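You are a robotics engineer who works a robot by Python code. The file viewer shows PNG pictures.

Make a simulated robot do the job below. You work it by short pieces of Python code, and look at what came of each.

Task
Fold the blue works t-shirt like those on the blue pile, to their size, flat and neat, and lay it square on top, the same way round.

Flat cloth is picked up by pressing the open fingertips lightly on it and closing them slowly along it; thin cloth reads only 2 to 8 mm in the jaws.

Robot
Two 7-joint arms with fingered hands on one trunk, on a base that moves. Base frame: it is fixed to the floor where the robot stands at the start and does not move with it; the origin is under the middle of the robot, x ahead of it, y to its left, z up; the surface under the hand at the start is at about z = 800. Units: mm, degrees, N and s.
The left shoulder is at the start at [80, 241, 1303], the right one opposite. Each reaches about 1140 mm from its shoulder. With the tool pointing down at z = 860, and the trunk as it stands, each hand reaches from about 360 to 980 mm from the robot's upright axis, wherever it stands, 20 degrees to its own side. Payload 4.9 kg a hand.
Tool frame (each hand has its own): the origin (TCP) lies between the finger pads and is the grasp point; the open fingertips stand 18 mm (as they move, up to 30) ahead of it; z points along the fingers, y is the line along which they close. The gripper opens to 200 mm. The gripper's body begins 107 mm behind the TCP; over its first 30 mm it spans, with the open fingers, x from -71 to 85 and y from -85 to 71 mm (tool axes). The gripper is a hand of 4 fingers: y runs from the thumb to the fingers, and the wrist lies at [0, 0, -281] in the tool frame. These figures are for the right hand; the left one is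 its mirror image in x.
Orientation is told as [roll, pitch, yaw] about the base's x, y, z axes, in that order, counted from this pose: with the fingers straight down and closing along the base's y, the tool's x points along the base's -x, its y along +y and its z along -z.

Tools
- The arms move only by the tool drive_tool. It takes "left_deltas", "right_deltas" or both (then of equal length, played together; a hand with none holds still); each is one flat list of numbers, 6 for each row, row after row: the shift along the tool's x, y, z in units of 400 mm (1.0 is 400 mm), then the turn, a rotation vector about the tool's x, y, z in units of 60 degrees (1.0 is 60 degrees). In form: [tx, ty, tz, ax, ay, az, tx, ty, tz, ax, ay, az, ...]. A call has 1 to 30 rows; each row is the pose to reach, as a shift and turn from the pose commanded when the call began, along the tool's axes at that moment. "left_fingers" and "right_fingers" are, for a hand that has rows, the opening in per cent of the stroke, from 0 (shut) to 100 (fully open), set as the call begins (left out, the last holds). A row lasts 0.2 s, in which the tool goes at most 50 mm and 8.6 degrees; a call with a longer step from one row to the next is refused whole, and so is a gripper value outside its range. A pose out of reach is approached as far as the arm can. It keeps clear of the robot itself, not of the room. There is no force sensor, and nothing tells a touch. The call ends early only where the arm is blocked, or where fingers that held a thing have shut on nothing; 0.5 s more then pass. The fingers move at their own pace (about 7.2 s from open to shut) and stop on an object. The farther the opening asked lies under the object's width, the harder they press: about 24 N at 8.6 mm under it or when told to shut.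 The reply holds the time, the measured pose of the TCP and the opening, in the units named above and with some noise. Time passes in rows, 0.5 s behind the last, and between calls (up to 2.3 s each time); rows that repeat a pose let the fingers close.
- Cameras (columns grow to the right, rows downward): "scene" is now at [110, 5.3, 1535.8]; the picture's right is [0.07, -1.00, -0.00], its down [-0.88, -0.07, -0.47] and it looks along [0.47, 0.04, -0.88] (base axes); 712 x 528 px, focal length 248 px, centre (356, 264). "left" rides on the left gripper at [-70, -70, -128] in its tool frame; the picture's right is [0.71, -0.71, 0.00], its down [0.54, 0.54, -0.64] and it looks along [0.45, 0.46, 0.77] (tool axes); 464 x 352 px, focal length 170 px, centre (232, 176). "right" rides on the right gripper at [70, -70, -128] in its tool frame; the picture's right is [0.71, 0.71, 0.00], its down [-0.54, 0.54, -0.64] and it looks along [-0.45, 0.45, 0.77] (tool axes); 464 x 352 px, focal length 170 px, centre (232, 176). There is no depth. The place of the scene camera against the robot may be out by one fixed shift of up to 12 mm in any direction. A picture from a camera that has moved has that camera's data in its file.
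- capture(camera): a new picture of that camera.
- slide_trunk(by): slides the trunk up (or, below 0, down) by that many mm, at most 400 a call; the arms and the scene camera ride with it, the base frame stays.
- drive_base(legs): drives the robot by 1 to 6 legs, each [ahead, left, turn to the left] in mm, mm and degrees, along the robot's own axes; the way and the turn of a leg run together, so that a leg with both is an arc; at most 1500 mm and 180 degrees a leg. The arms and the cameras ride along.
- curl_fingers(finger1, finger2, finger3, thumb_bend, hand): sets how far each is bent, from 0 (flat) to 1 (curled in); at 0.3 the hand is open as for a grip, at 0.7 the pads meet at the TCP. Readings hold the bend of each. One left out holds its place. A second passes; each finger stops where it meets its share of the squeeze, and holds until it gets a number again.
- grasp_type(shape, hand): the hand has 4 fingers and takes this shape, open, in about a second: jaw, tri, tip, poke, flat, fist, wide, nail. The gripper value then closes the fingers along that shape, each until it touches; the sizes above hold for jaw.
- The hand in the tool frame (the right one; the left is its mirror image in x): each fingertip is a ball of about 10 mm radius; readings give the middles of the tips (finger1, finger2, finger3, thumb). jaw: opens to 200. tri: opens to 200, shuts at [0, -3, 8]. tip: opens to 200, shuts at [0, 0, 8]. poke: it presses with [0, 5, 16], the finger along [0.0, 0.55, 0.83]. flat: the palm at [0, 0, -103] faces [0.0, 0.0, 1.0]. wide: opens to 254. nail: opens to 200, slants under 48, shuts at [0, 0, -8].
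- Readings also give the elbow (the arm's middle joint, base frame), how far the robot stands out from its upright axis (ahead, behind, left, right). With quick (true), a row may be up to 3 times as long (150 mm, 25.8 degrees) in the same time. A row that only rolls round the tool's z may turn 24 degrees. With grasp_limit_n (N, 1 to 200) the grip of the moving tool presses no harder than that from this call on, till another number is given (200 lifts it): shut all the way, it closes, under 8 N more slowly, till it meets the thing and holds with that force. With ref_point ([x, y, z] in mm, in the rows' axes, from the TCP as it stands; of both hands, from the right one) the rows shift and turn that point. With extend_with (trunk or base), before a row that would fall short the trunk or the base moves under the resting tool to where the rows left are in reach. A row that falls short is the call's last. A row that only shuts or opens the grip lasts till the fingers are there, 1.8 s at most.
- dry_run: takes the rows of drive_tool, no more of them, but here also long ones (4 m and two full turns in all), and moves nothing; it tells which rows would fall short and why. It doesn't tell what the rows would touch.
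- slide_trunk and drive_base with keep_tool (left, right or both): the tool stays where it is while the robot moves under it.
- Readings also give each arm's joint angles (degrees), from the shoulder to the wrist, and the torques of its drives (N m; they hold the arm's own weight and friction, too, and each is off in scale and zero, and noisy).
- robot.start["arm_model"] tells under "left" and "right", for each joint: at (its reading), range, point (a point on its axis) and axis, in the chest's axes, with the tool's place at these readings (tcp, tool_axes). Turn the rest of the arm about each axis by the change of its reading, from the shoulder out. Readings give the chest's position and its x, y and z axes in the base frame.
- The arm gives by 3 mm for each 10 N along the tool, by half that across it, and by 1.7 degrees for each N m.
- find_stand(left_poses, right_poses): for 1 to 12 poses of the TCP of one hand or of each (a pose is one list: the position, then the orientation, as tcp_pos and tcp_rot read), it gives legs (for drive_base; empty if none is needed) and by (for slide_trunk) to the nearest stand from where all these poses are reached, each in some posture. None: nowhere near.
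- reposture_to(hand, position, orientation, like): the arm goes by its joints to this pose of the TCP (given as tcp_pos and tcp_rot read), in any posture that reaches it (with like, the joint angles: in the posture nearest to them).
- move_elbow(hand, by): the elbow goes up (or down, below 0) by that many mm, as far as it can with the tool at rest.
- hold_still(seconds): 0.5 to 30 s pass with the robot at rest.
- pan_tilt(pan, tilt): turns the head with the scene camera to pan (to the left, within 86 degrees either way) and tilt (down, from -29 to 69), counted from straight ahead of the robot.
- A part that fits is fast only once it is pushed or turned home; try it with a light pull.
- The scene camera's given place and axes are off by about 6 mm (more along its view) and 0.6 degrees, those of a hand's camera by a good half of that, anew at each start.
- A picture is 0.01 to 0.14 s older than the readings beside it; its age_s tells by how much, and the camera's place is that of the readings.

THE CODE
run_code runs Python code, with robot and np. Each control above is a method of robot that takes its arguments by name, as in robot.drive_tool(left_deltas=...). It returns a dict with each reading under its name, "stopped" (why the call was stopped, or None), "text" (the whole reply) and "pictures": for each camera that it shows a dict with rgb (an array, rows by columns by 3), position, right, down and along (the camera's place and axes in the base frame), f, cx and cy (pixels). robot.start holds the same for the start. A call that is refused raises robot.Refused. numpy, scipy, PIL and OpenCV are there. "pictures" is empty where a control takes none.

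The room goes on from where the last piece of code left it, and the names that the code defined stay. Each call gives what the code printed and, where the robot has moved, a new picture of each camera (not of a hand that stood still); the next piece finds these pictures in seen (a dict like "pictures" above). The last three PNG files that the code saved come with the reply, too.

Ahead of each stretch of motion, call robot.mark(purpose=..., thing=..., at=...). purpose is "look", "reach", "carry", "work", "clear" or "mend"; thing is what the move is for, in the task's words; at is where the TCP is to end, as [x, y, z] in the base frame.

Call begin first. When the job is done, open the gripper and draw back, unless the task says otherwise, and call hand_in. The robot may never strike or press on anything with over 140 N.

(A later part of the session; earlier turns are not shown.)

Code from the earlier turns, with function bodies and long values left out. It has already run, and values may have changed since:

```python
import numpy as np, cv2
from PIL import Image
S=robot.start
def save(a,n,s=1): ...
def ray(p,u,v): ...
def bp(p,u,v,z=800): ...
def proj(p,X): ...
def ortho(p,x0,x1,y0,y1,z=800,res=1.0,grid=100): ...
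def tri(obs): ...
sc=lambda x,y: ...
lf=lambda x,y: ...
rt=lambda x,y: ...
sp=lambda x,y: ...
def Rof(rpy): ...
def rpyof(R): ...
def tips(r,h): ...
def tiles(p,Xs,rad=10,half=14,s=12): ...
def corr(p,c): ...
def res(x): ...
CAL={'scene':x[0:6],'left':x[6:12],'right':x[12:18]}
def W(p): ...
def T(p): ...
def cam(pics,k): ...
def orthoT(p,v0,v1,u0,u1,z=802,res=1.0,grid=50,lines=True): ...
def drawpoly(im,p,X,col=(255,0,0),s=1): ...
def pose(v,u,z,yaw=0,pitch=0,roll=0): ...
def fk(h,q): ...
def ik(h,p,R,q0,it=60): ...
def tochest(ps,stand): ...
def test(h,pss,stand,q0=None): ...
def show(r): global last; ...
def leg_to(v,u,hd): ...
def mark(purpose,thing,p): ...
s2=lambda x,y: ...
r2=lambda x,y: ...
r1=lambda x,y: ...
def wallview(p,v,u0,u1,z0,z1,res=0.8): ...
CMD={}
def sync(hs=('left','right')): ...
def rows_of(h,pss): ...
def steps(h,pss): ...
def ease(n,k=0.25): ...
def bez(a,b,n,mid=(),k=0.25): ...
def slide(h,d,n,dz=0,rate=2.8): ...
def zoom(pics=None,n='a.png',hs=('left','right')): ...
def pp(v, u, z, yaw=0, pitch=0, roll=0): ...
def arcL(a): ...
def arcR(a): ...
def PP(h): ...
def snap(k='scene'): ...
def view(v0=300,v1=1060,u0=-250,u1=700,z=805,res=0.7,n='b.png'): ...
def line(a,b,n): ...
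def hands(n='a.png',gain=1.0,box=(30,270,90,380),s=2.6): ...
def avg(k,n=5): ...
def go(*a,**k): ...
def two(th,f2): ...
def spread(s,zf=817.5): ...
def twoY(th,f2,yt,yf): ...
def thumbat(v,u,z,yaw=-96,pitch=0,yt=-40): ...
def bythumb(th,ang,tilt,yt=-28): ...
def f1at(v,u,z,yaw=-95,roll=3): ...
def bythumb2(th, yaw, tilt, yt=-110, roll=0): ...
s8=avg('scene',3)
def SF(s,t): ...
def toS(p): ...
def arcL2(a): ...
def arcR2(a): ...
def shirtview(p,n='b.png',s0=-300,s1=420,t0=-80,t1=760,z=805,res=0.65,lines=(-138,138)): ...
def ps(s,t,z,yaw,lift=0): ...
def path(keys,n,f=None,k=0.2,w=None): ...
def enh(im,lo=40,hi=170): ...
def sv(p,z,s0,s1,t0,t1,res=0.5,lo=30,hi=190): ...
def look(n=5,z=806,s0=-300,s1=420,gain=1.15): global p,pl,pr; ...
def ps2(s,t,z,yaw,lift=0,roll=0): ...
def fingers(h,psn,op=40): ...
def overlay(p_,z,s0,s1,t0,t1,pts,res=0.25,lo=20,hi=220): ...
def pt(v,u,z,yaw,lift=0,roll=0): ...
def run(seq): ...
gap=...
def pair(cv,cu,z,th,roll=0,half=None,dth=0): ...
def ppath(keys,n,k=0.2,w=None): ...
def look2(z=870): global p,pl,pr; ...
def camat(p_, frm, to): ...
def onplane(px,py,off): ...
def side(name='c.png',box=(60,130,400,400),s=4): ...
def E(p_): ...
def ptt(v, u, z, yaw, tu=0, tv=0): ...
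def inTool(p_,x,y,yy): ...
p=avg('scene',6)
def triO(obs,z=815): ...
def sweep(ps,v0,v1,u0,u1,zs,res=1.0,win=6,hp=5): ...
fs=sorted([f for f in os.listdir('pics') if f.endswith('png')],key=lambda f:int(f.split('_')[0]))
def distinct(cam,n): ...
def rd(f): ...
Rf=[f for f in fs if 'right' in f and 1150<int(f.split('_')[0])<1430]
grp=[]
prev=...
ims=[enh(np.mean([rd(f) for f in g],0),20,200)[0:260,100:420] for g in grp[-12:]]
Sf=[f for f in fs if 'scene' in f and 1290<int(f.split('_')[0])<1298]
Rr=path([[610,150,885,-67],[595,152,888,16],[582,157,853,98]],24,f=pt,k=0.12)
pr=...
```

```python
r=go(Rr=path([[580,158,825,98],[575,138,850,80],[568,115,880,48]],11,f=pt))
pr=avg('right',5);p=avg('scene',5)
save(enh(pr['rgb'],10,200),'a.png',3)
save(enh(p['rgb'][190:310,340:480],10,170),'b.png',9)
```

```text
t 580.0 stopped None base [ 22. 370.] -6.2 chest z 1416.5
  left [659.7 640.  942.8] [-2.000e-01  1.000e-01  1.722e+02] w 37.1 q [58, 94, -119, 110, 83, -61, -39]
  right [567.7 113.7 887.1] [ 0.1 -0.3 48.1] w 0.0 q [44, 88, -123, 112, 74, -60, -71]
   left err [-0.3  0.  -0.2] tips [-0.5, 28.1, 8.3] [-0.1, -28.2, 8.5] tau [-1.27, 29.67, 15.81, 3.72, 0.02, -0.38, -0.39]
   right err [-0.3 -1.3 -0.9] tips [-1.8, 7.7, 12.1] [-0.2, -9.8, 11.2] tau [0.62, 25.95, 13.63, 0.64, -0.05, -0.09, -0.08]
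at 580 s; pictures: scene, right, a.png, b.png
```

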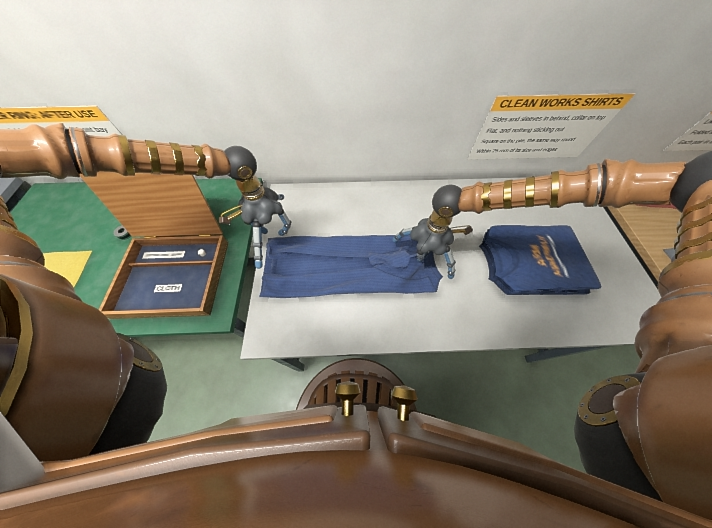

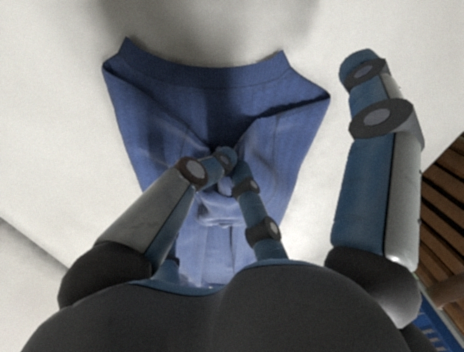

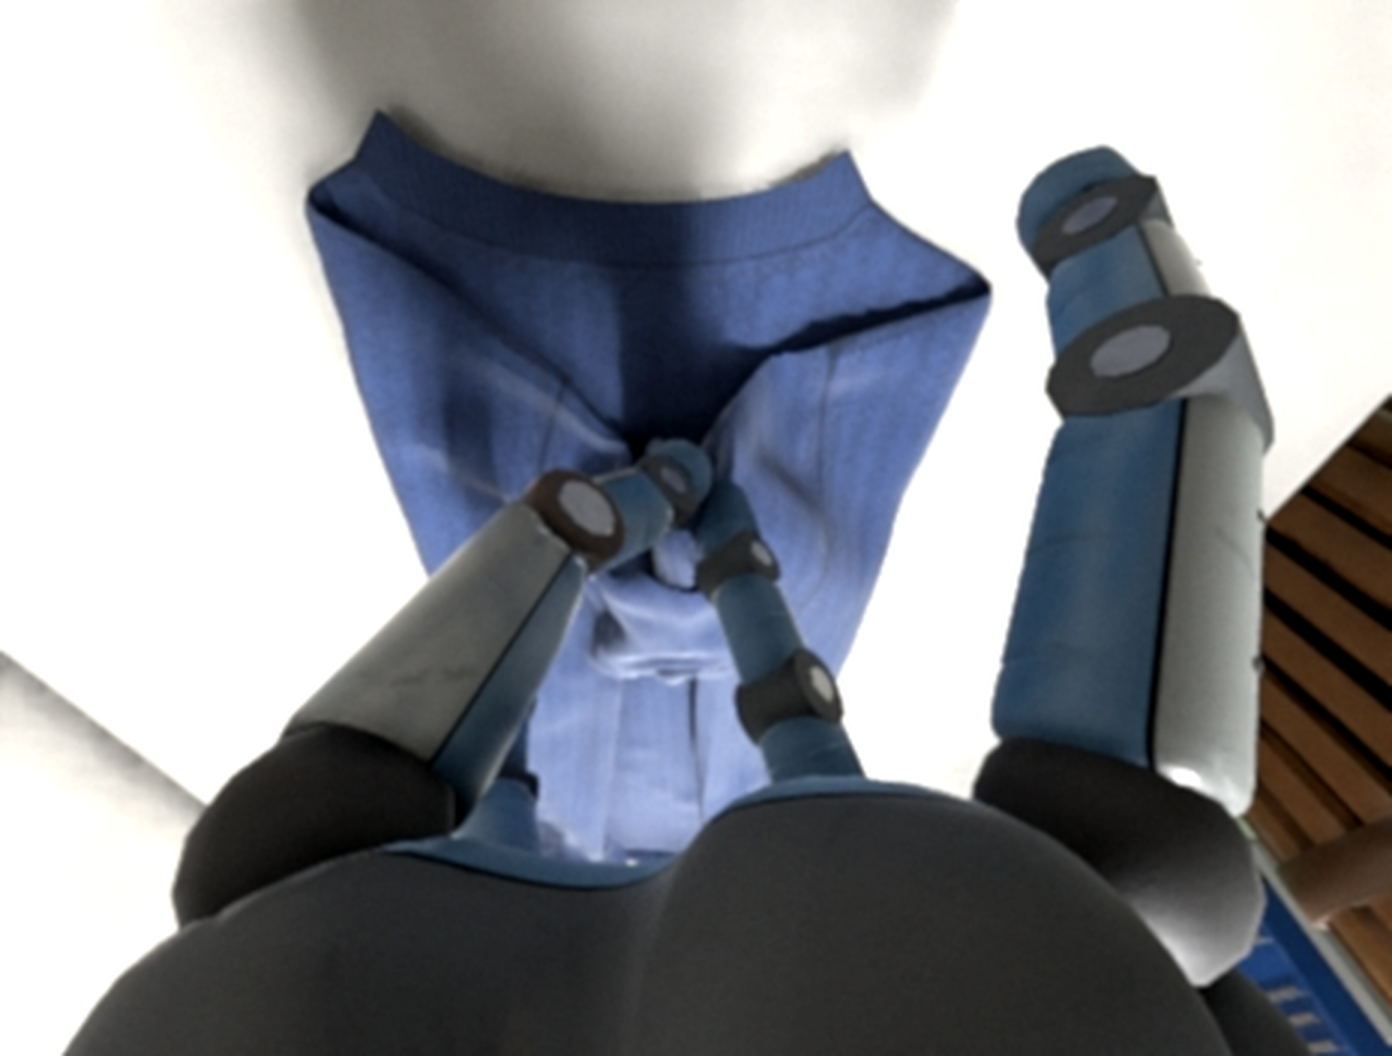

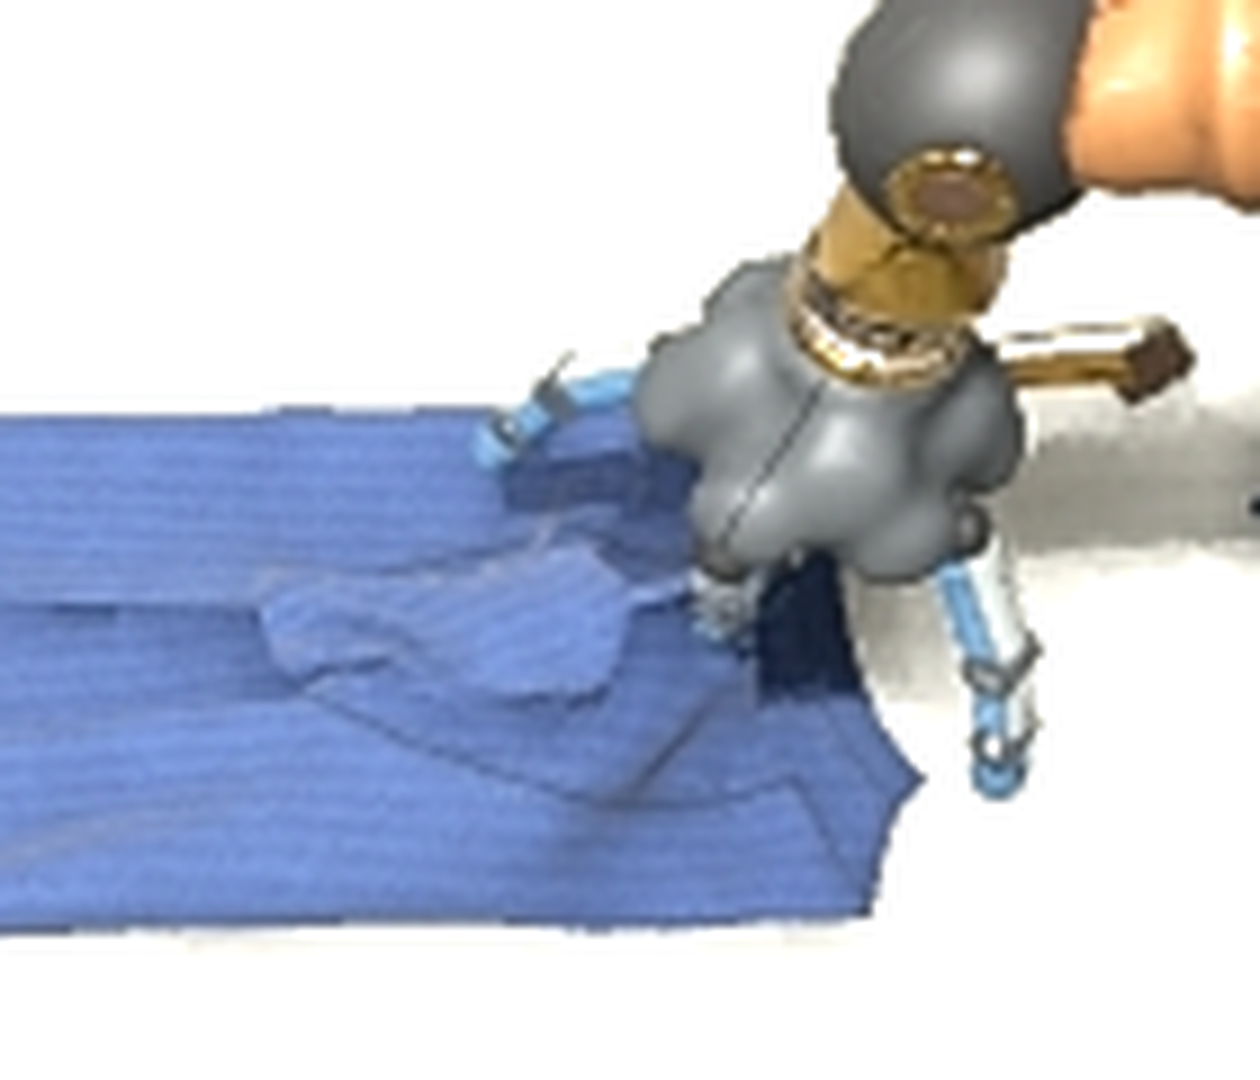

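```python
pr=avg('right',12);pl=avg('left',10);p=avg('scene',12)
save(enh(pr['rgb'][100:250,160:310],15,170),'a.png',7)
save(enh(p['rgb'][235:295,365:445],20,150),'b.png',14)
save(enh(pl['rgb'][200:300,70:200],30,200),'c.png',8)
print(proj(pl,W([568,115,880])),proj(p,W([568,115,878])))
```

```text
[ 80.83706781 264.29549496] [421.39152794 258.11972028]
at 580 s; pictures: a.png, b.png, c.png
```

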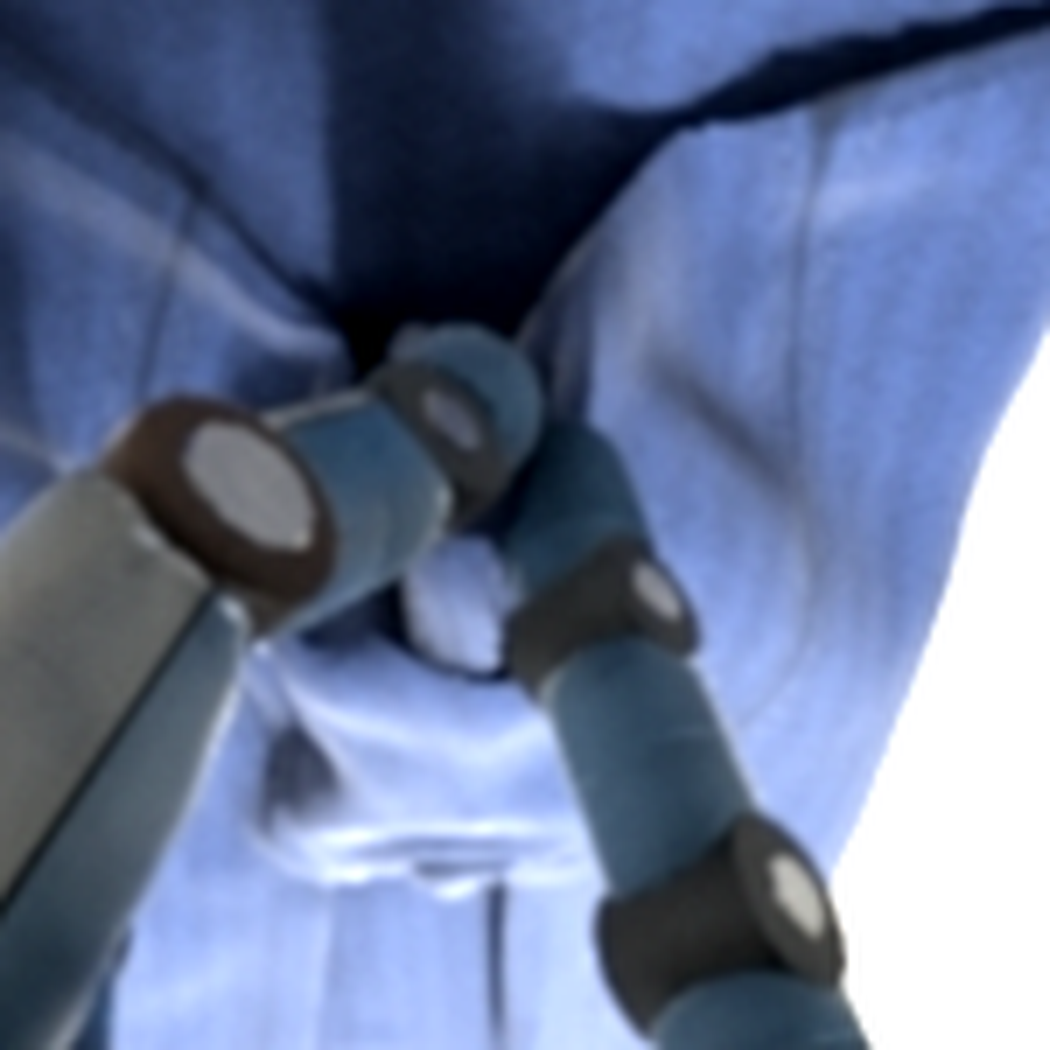

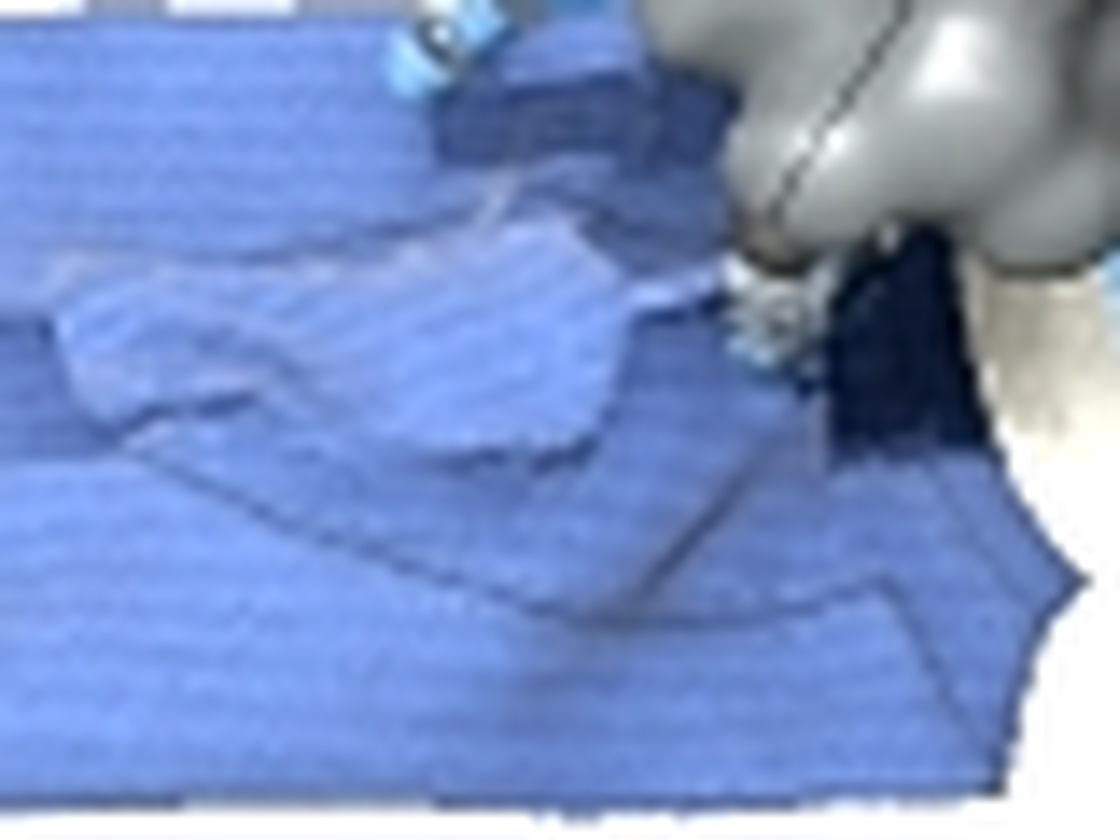

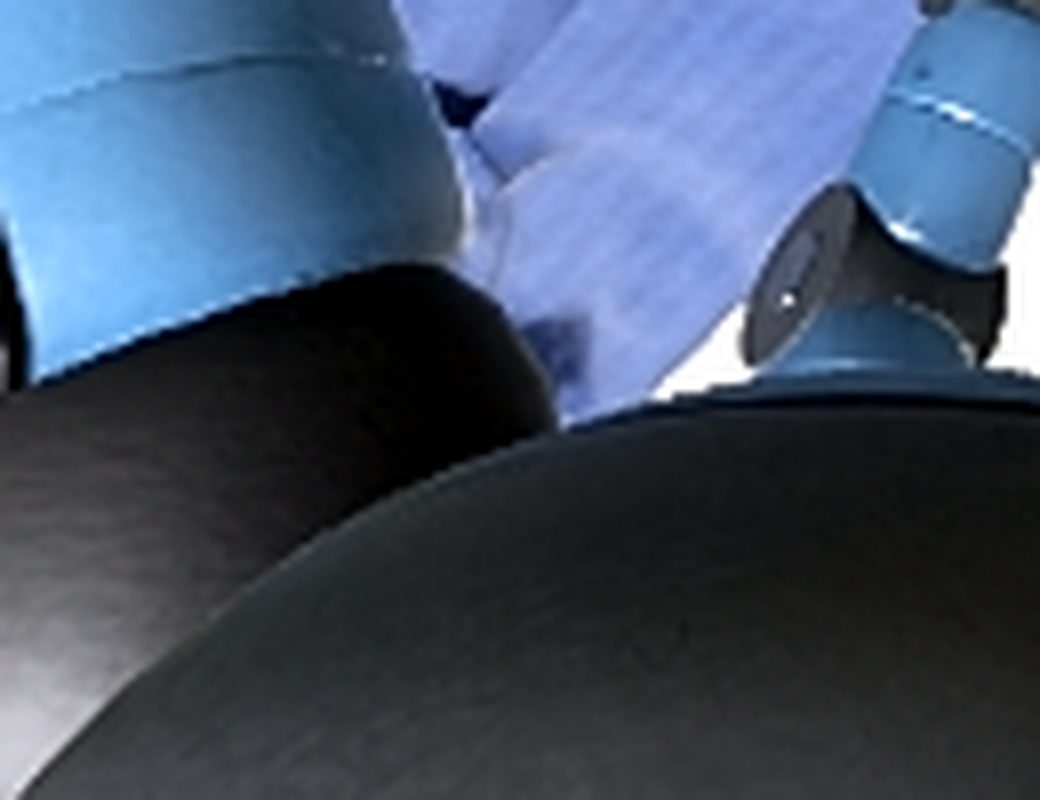

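```python
mark('mend','near sleeve',[462,150,905])
Rr=path([[568,115,880,48],[520,125,905,48],[462,150,905,48]],10,f=pt);print(steps('right',Rr))
r=go(Rr=Rr)
pr=avg('right',6);p=avg('scene',8)
save(enh(pr['rgb'],10,200),'a.png',3)
save(enh(p['rgb'][200:320,340:480],10,170),'b.png',9)
```

```text
(np.float64(15.5), np.float64(0.0))
t 582.7 stopped None base [ 22. 370.] -6.2 chest z 1417.1
  left [659.8 640.  942.7] [-2.000e-01  1.000e-01  1.721e+02] w 37.1 q [58, 94, -119, 110, 83, -61, -39]
  right [462.  148.3 912.6] [-0.  -0.2 48.2] w 0.0 q [46, 90, -125, 129, 66, -64, -55]
   left err [-0.2 -0.  -0.3] tips [-0.5, 28.1, 8.3] [-0.1, -28.2, 8.5] tau [-1.13, 29.82, 15.51, 3.83, -0.13, -0.3, -0.36]
   right err [-0.  -1.7 -0.4] tips [-1.8, 7.7, 12.1] [-0.2, -9.8, 11.2] tau [0.82, 23.35, 12.54, 2.53, -0.05, 0.13, -0.08]
at 583 s; pictures: scene, right, a.png, b.png
```

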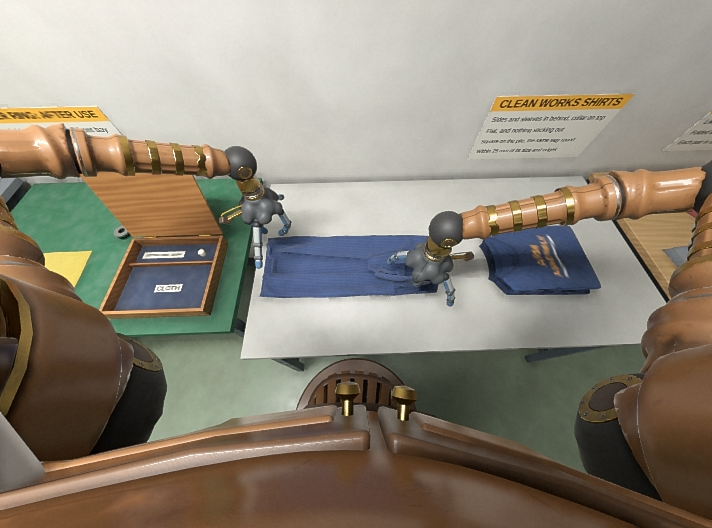

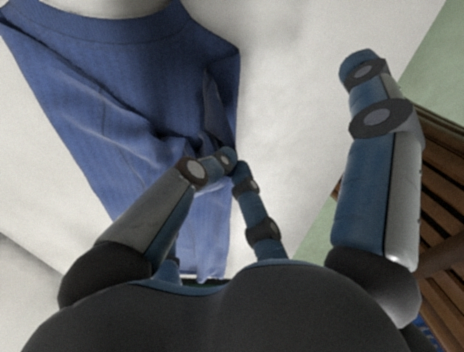

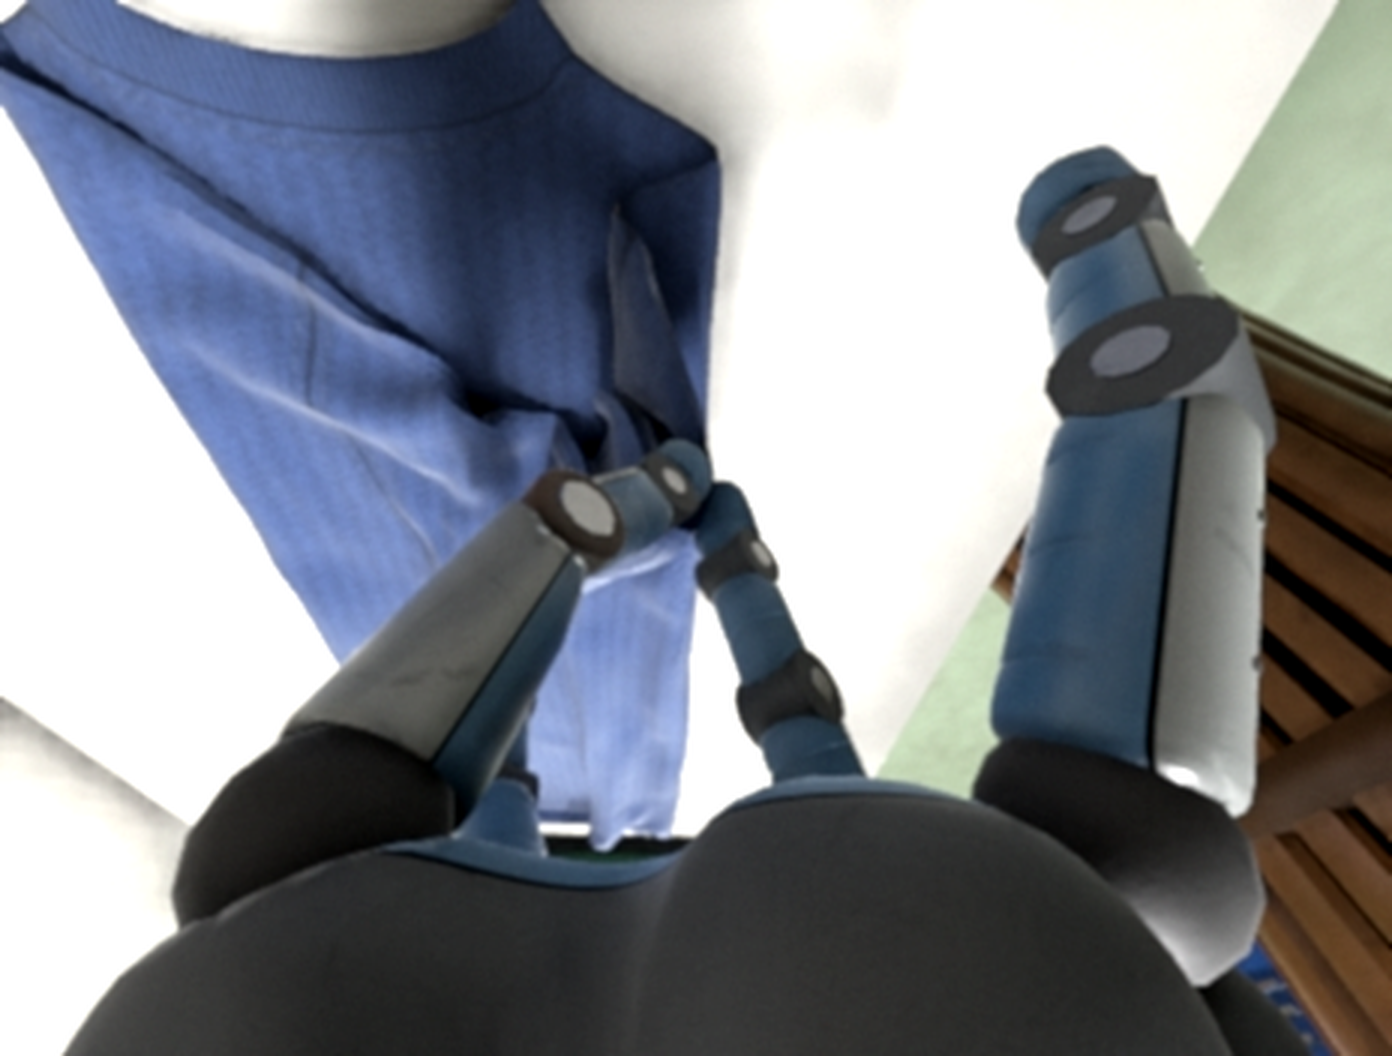

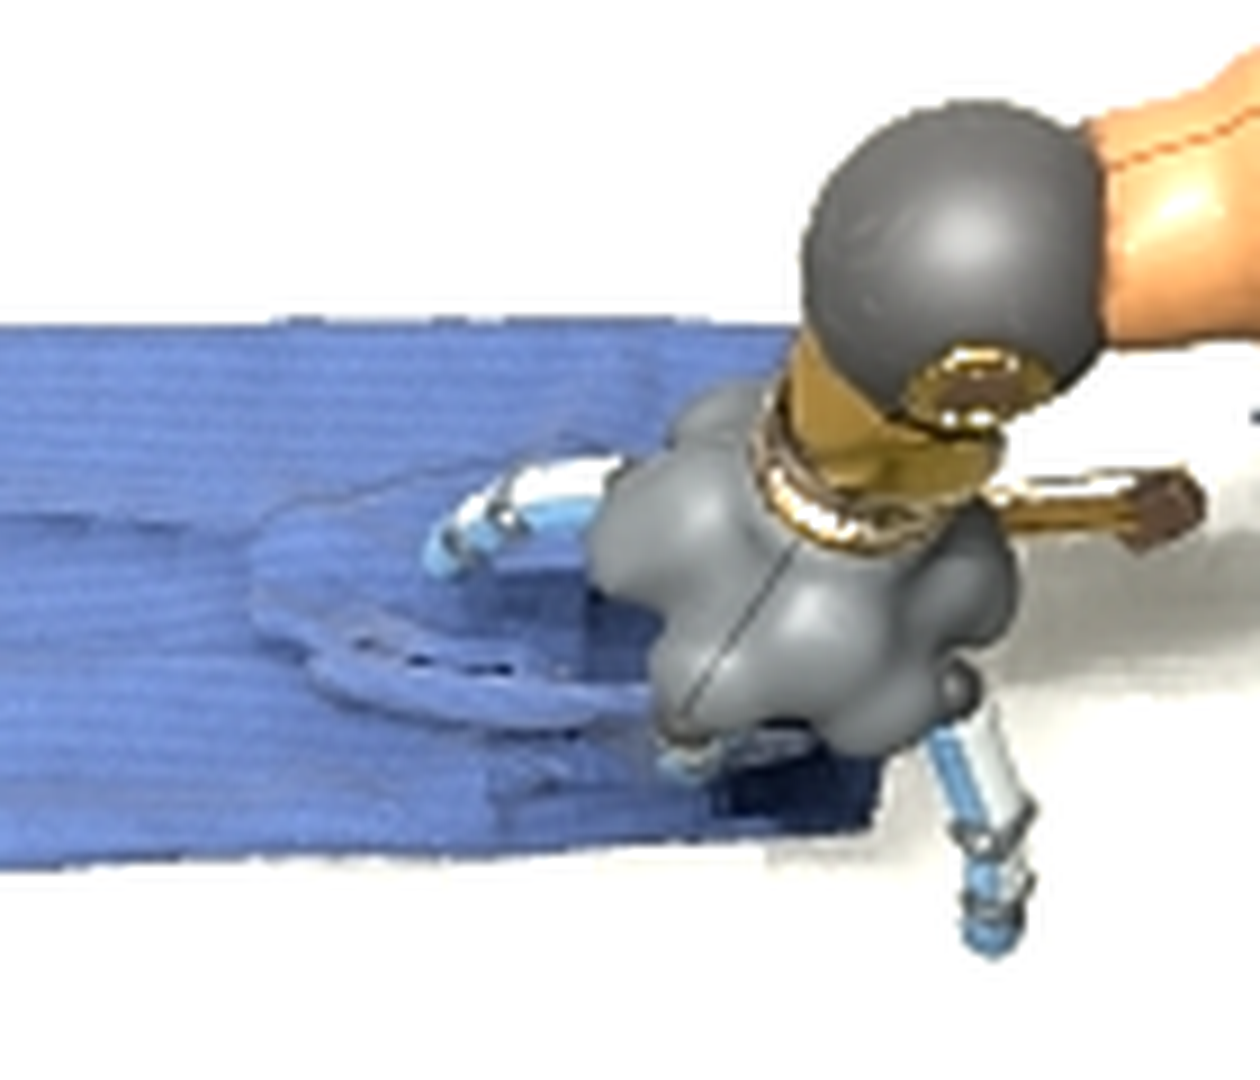

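```python
A=ptt(540,390,965,135,tu=-22)
print(gap(A,CMD['right'],40))
L=bez(CMD['left'],A,12,[[600,520,975]]);print(steps('left',L));go(L=L,dry=True)
mark('mend','far sleeve',[540,390,965])
r=go(L=L)
pl=avg('left',8);pr=avg('right',8)
save(enh(pl['rgb'],20,220),'a.png',3)
save(enh(pr['rgb'][50:220,120:290],10,170),'b.png',6)
```

```text
128.0
(np.float64(28.8), np.float64(4.5))
[(np.float64(28.8), np.float64(4.5))]
every row is in reach
left fingertips at the last pose, as now bent (base frame): [[591.0, 292.0, 945.0], [622.0, 147.0, 972.0], [708.0, 37.0, 1020.0], [672.0, 166.0, 957.0]]
t 585.7 stopped None base [ 22. 370.] -6.2 chest z 1417.2
  left [539.4 392.6 972. ] [ 16.   15.3 137. ] w 37.1 q [50, 87, -115, 127, 73, -50, -49]
  right [461.8 148.1 912.3] [ 0.1 -0.2 48.2] w 0.0 q [46, 90, -125, 129, 66, -64, -55]
   left err [-0.6 -0.4 -0.4] tips [-0.5, 28.1, 8.3] [-0.1, -28.2, 8.5] tau [-1.27, 24.62, 16.8, 6.92, 0.13, 0.46, -0.31]
   right err [-0.2 -1.9 -0.7] tips [-1.8, 7.7, 12.1] [-0.2, -9.8, 11.2] tau [0.55, 23.91, 12.78, 2.84, 0.0, 0.02, 0.0]
at 586 s; pictures: scene, left, a.png, b.png
```

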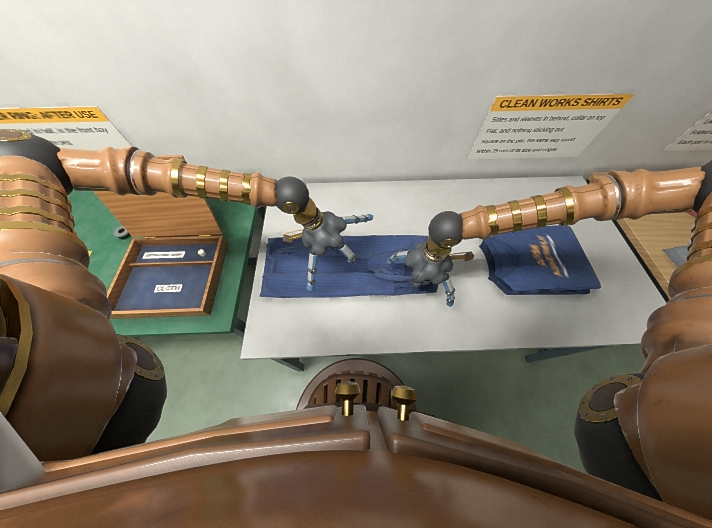

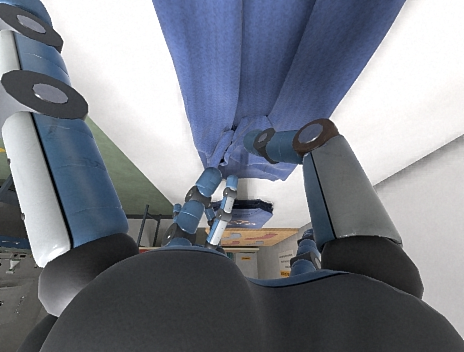

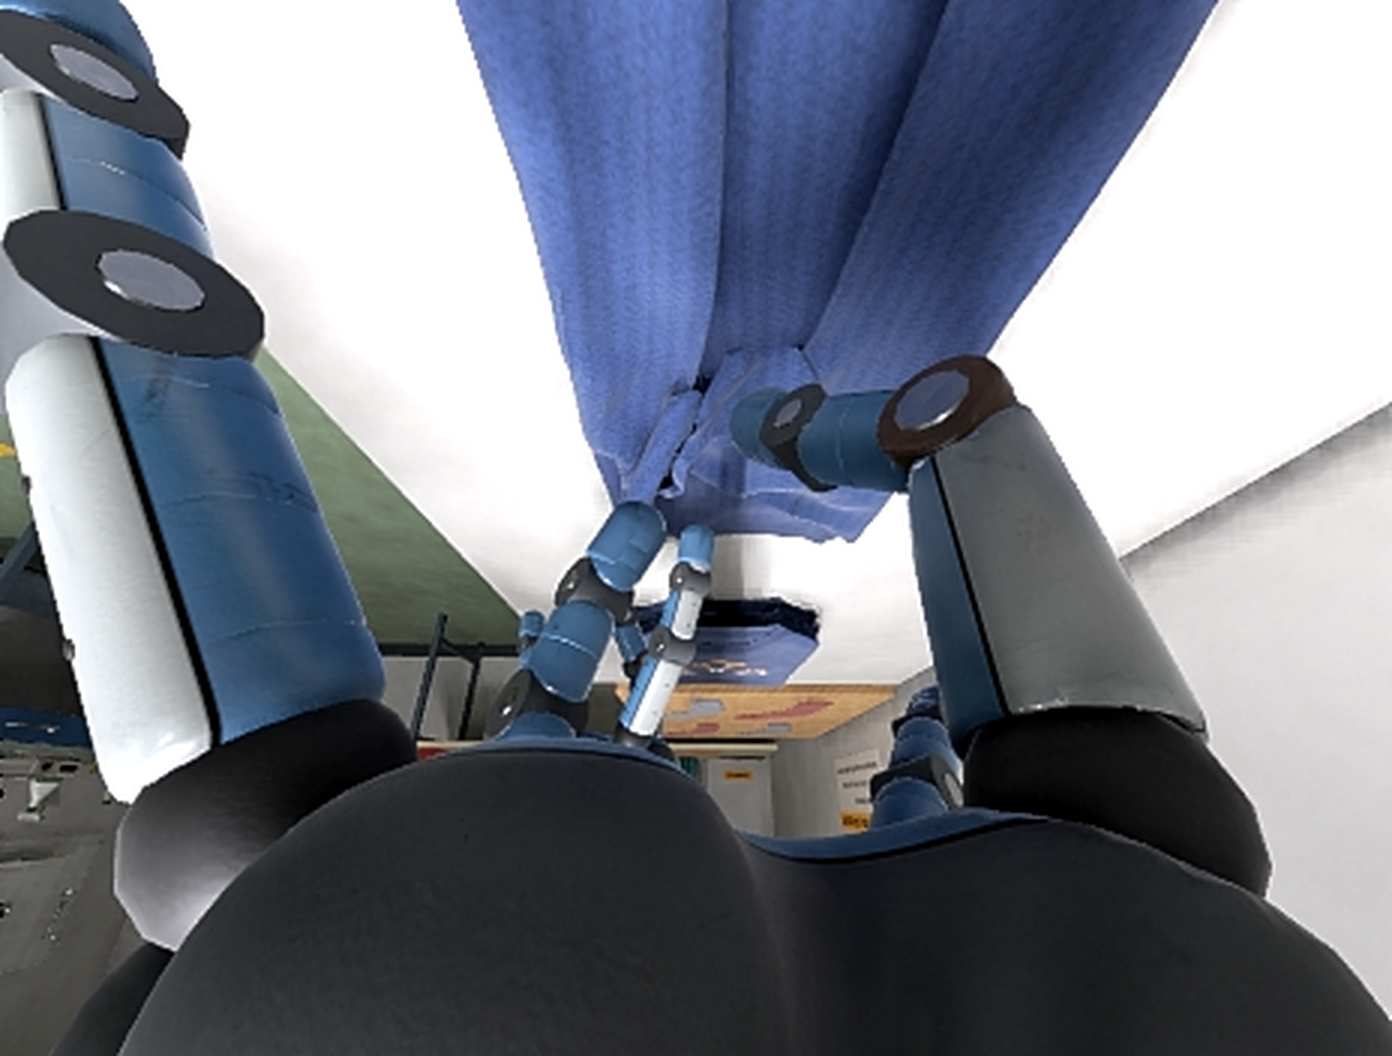

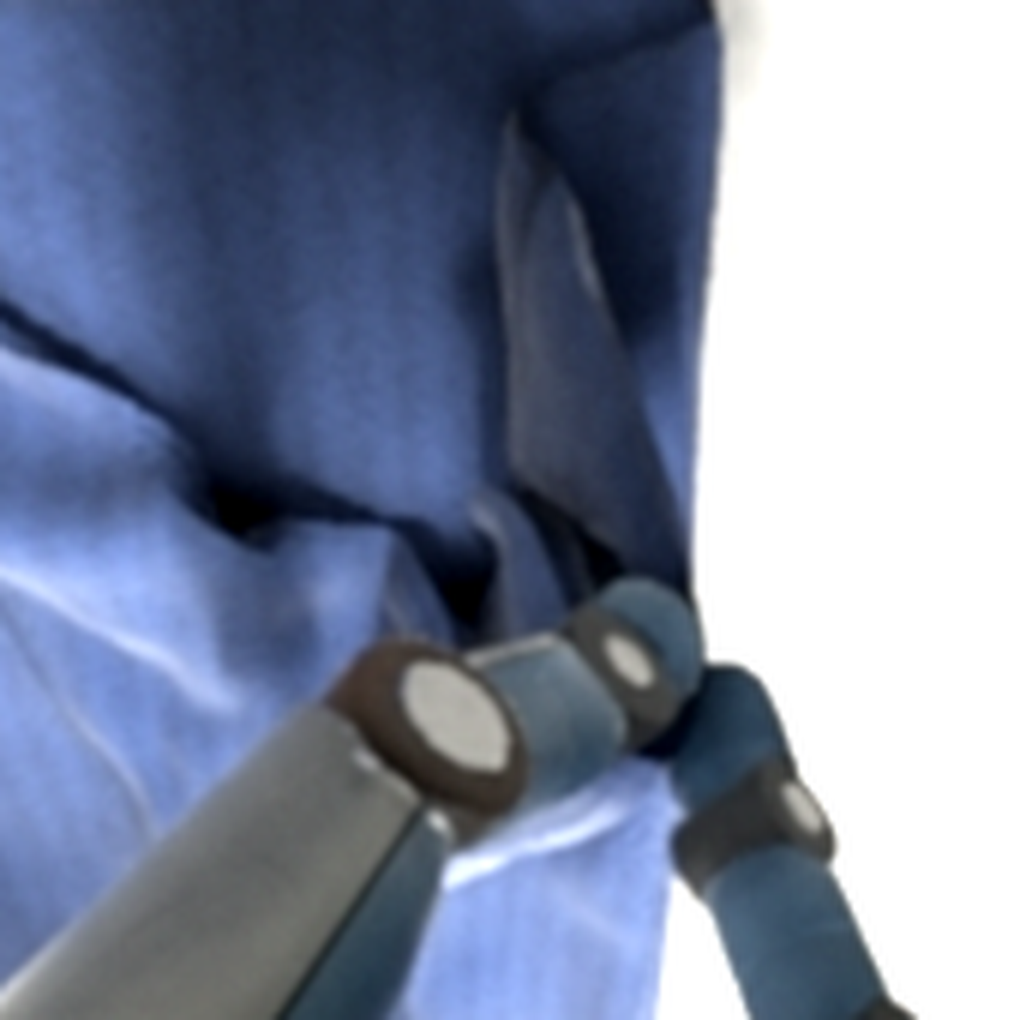

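```python
pl=avg('left',16);p=avg('scene',16)
save(enh(pl['rgb'][105:200,180:300],60,200),'a.png',10)
save(enh(p['rgb'][240:305,360:445],20,150),'b.png',14)
print(proj(pl,W([462,150,902])))
q=dict(p);q['rgb']=enh(p['rgb'],20,150)
save(orthoT(q,400,760,20,420,z=815,res=0.4),'c.png')
```

```text
[199.57938704 193.55537576]
at 586 s; pictures: a.png, b.png, c.png
```

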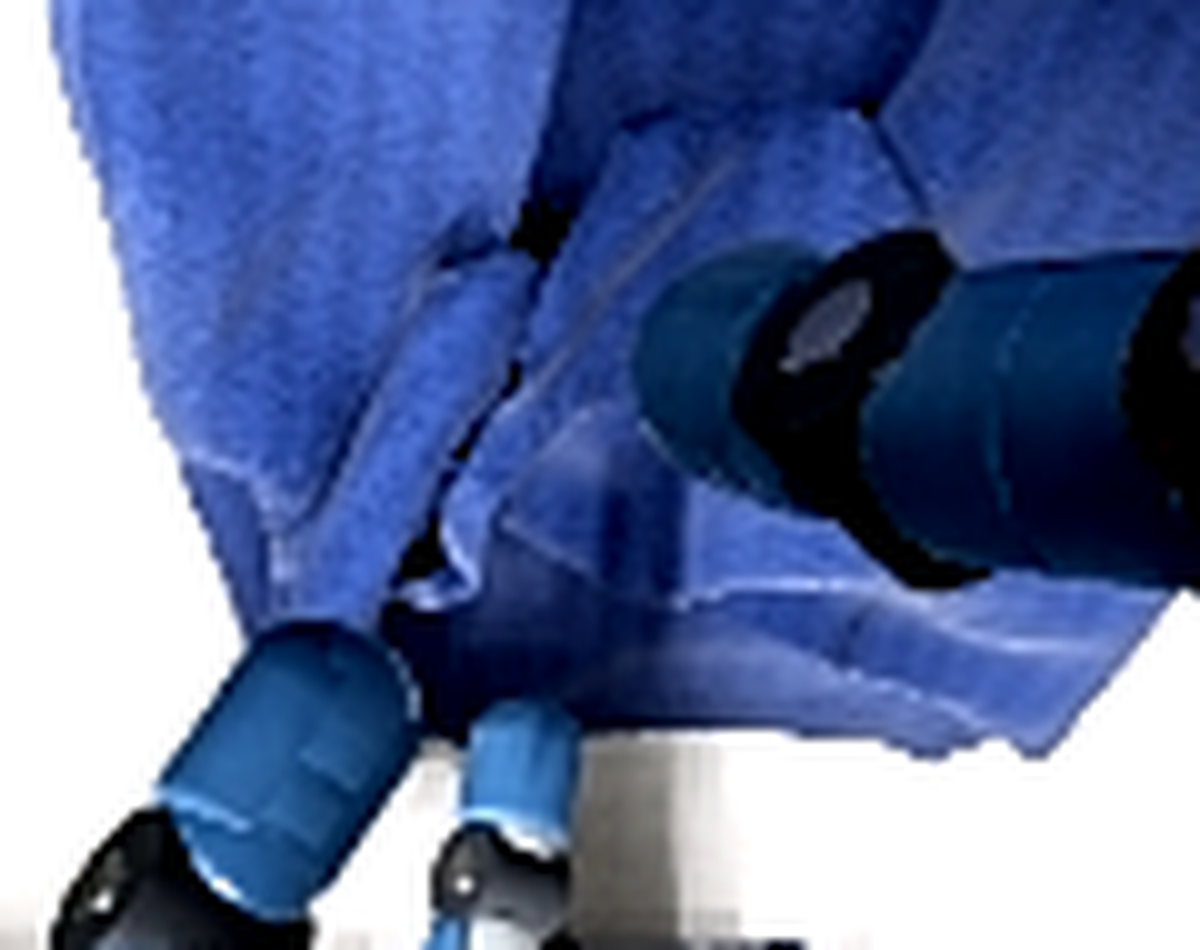

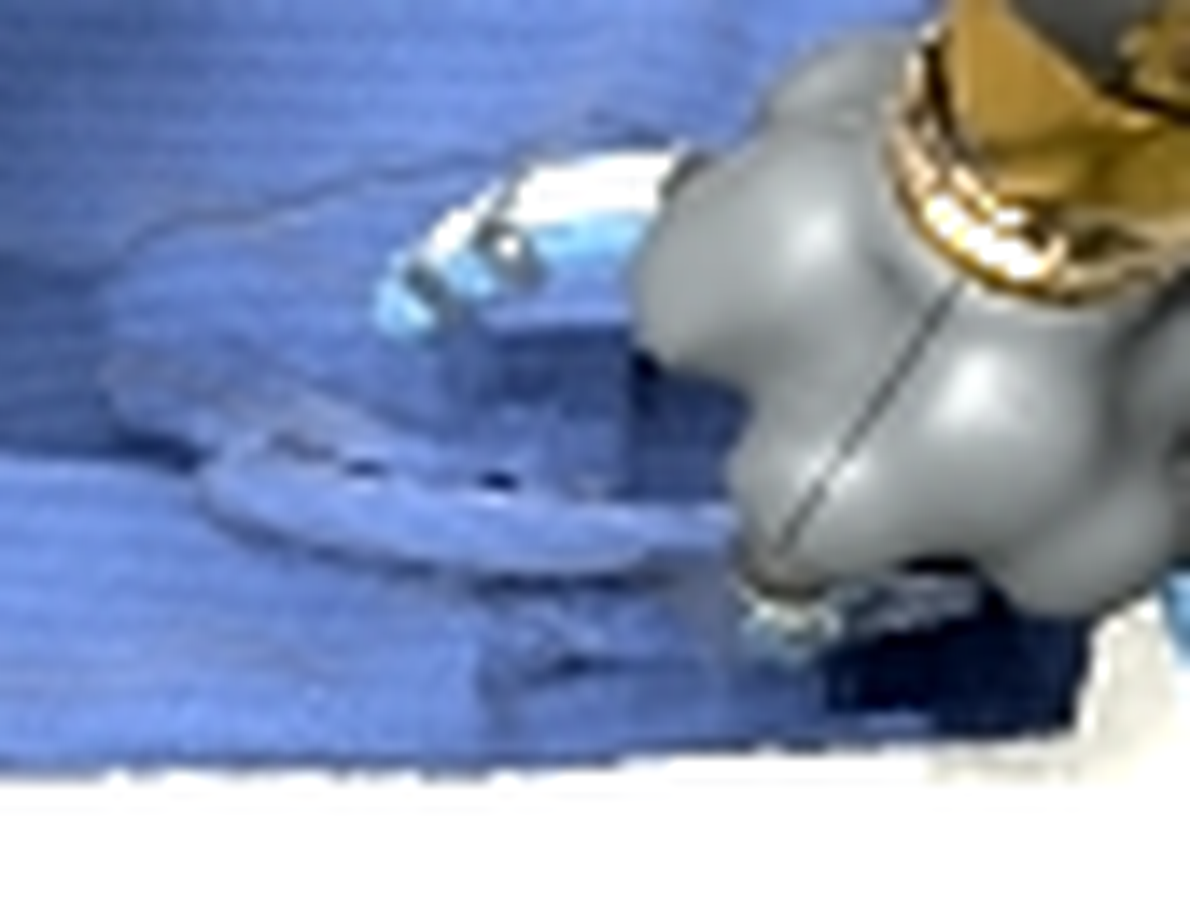

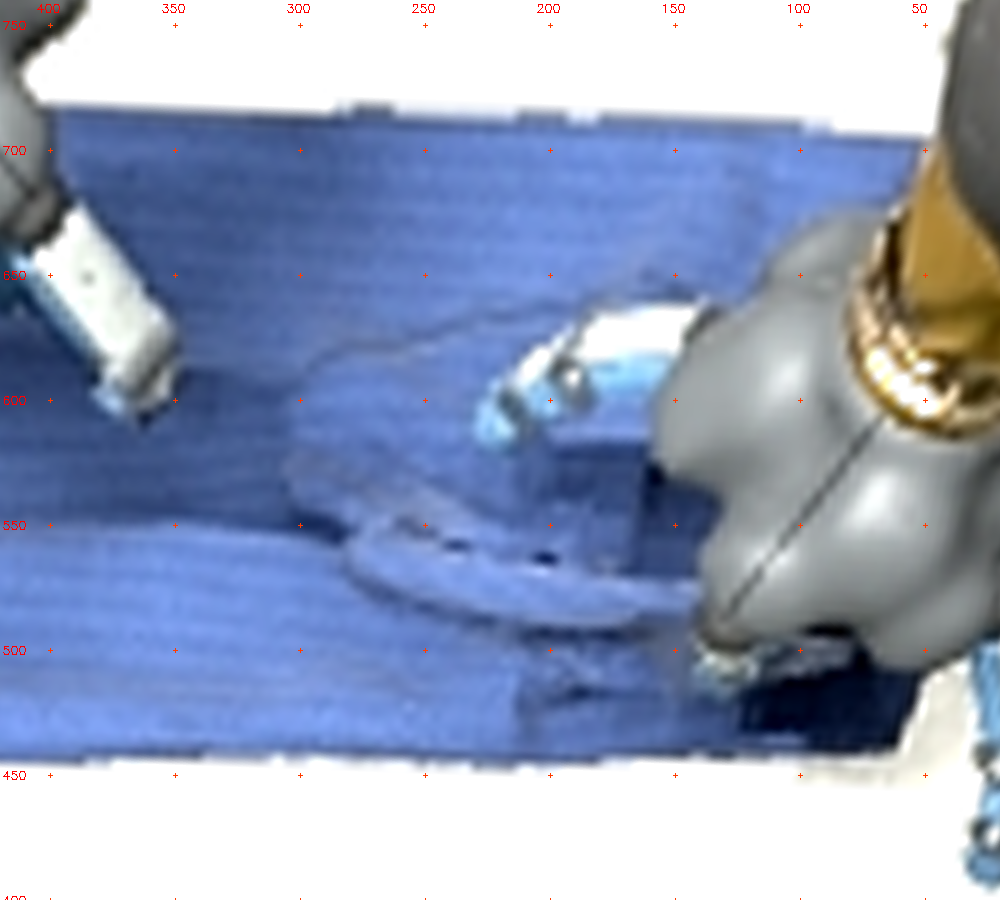

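```python
Sf=[f for f in fs if 'scene' in f]
import json
print(Sf[:12])
p0=corr(dict(S['pictures']['scene']),CAL['scene'])
save(orthoT(E(p0),200,1050,-200,760,z=803,res=0.8),'a.png')
save(orthoT(E(s8),200,1050,-200,760,z=803,res=0.8),'b.png')
```

```text
['000_scene.png', '001_scene.png', '003_scene.png', '008_scene.png', '010_scene.png', '014_scene.png', '016_scene.png', '018_scene.png', '022_scene.png', '027_scene.png', '029_scene.png', '033_scene.png']
at 586 s; pictures: a.png, b.png
```

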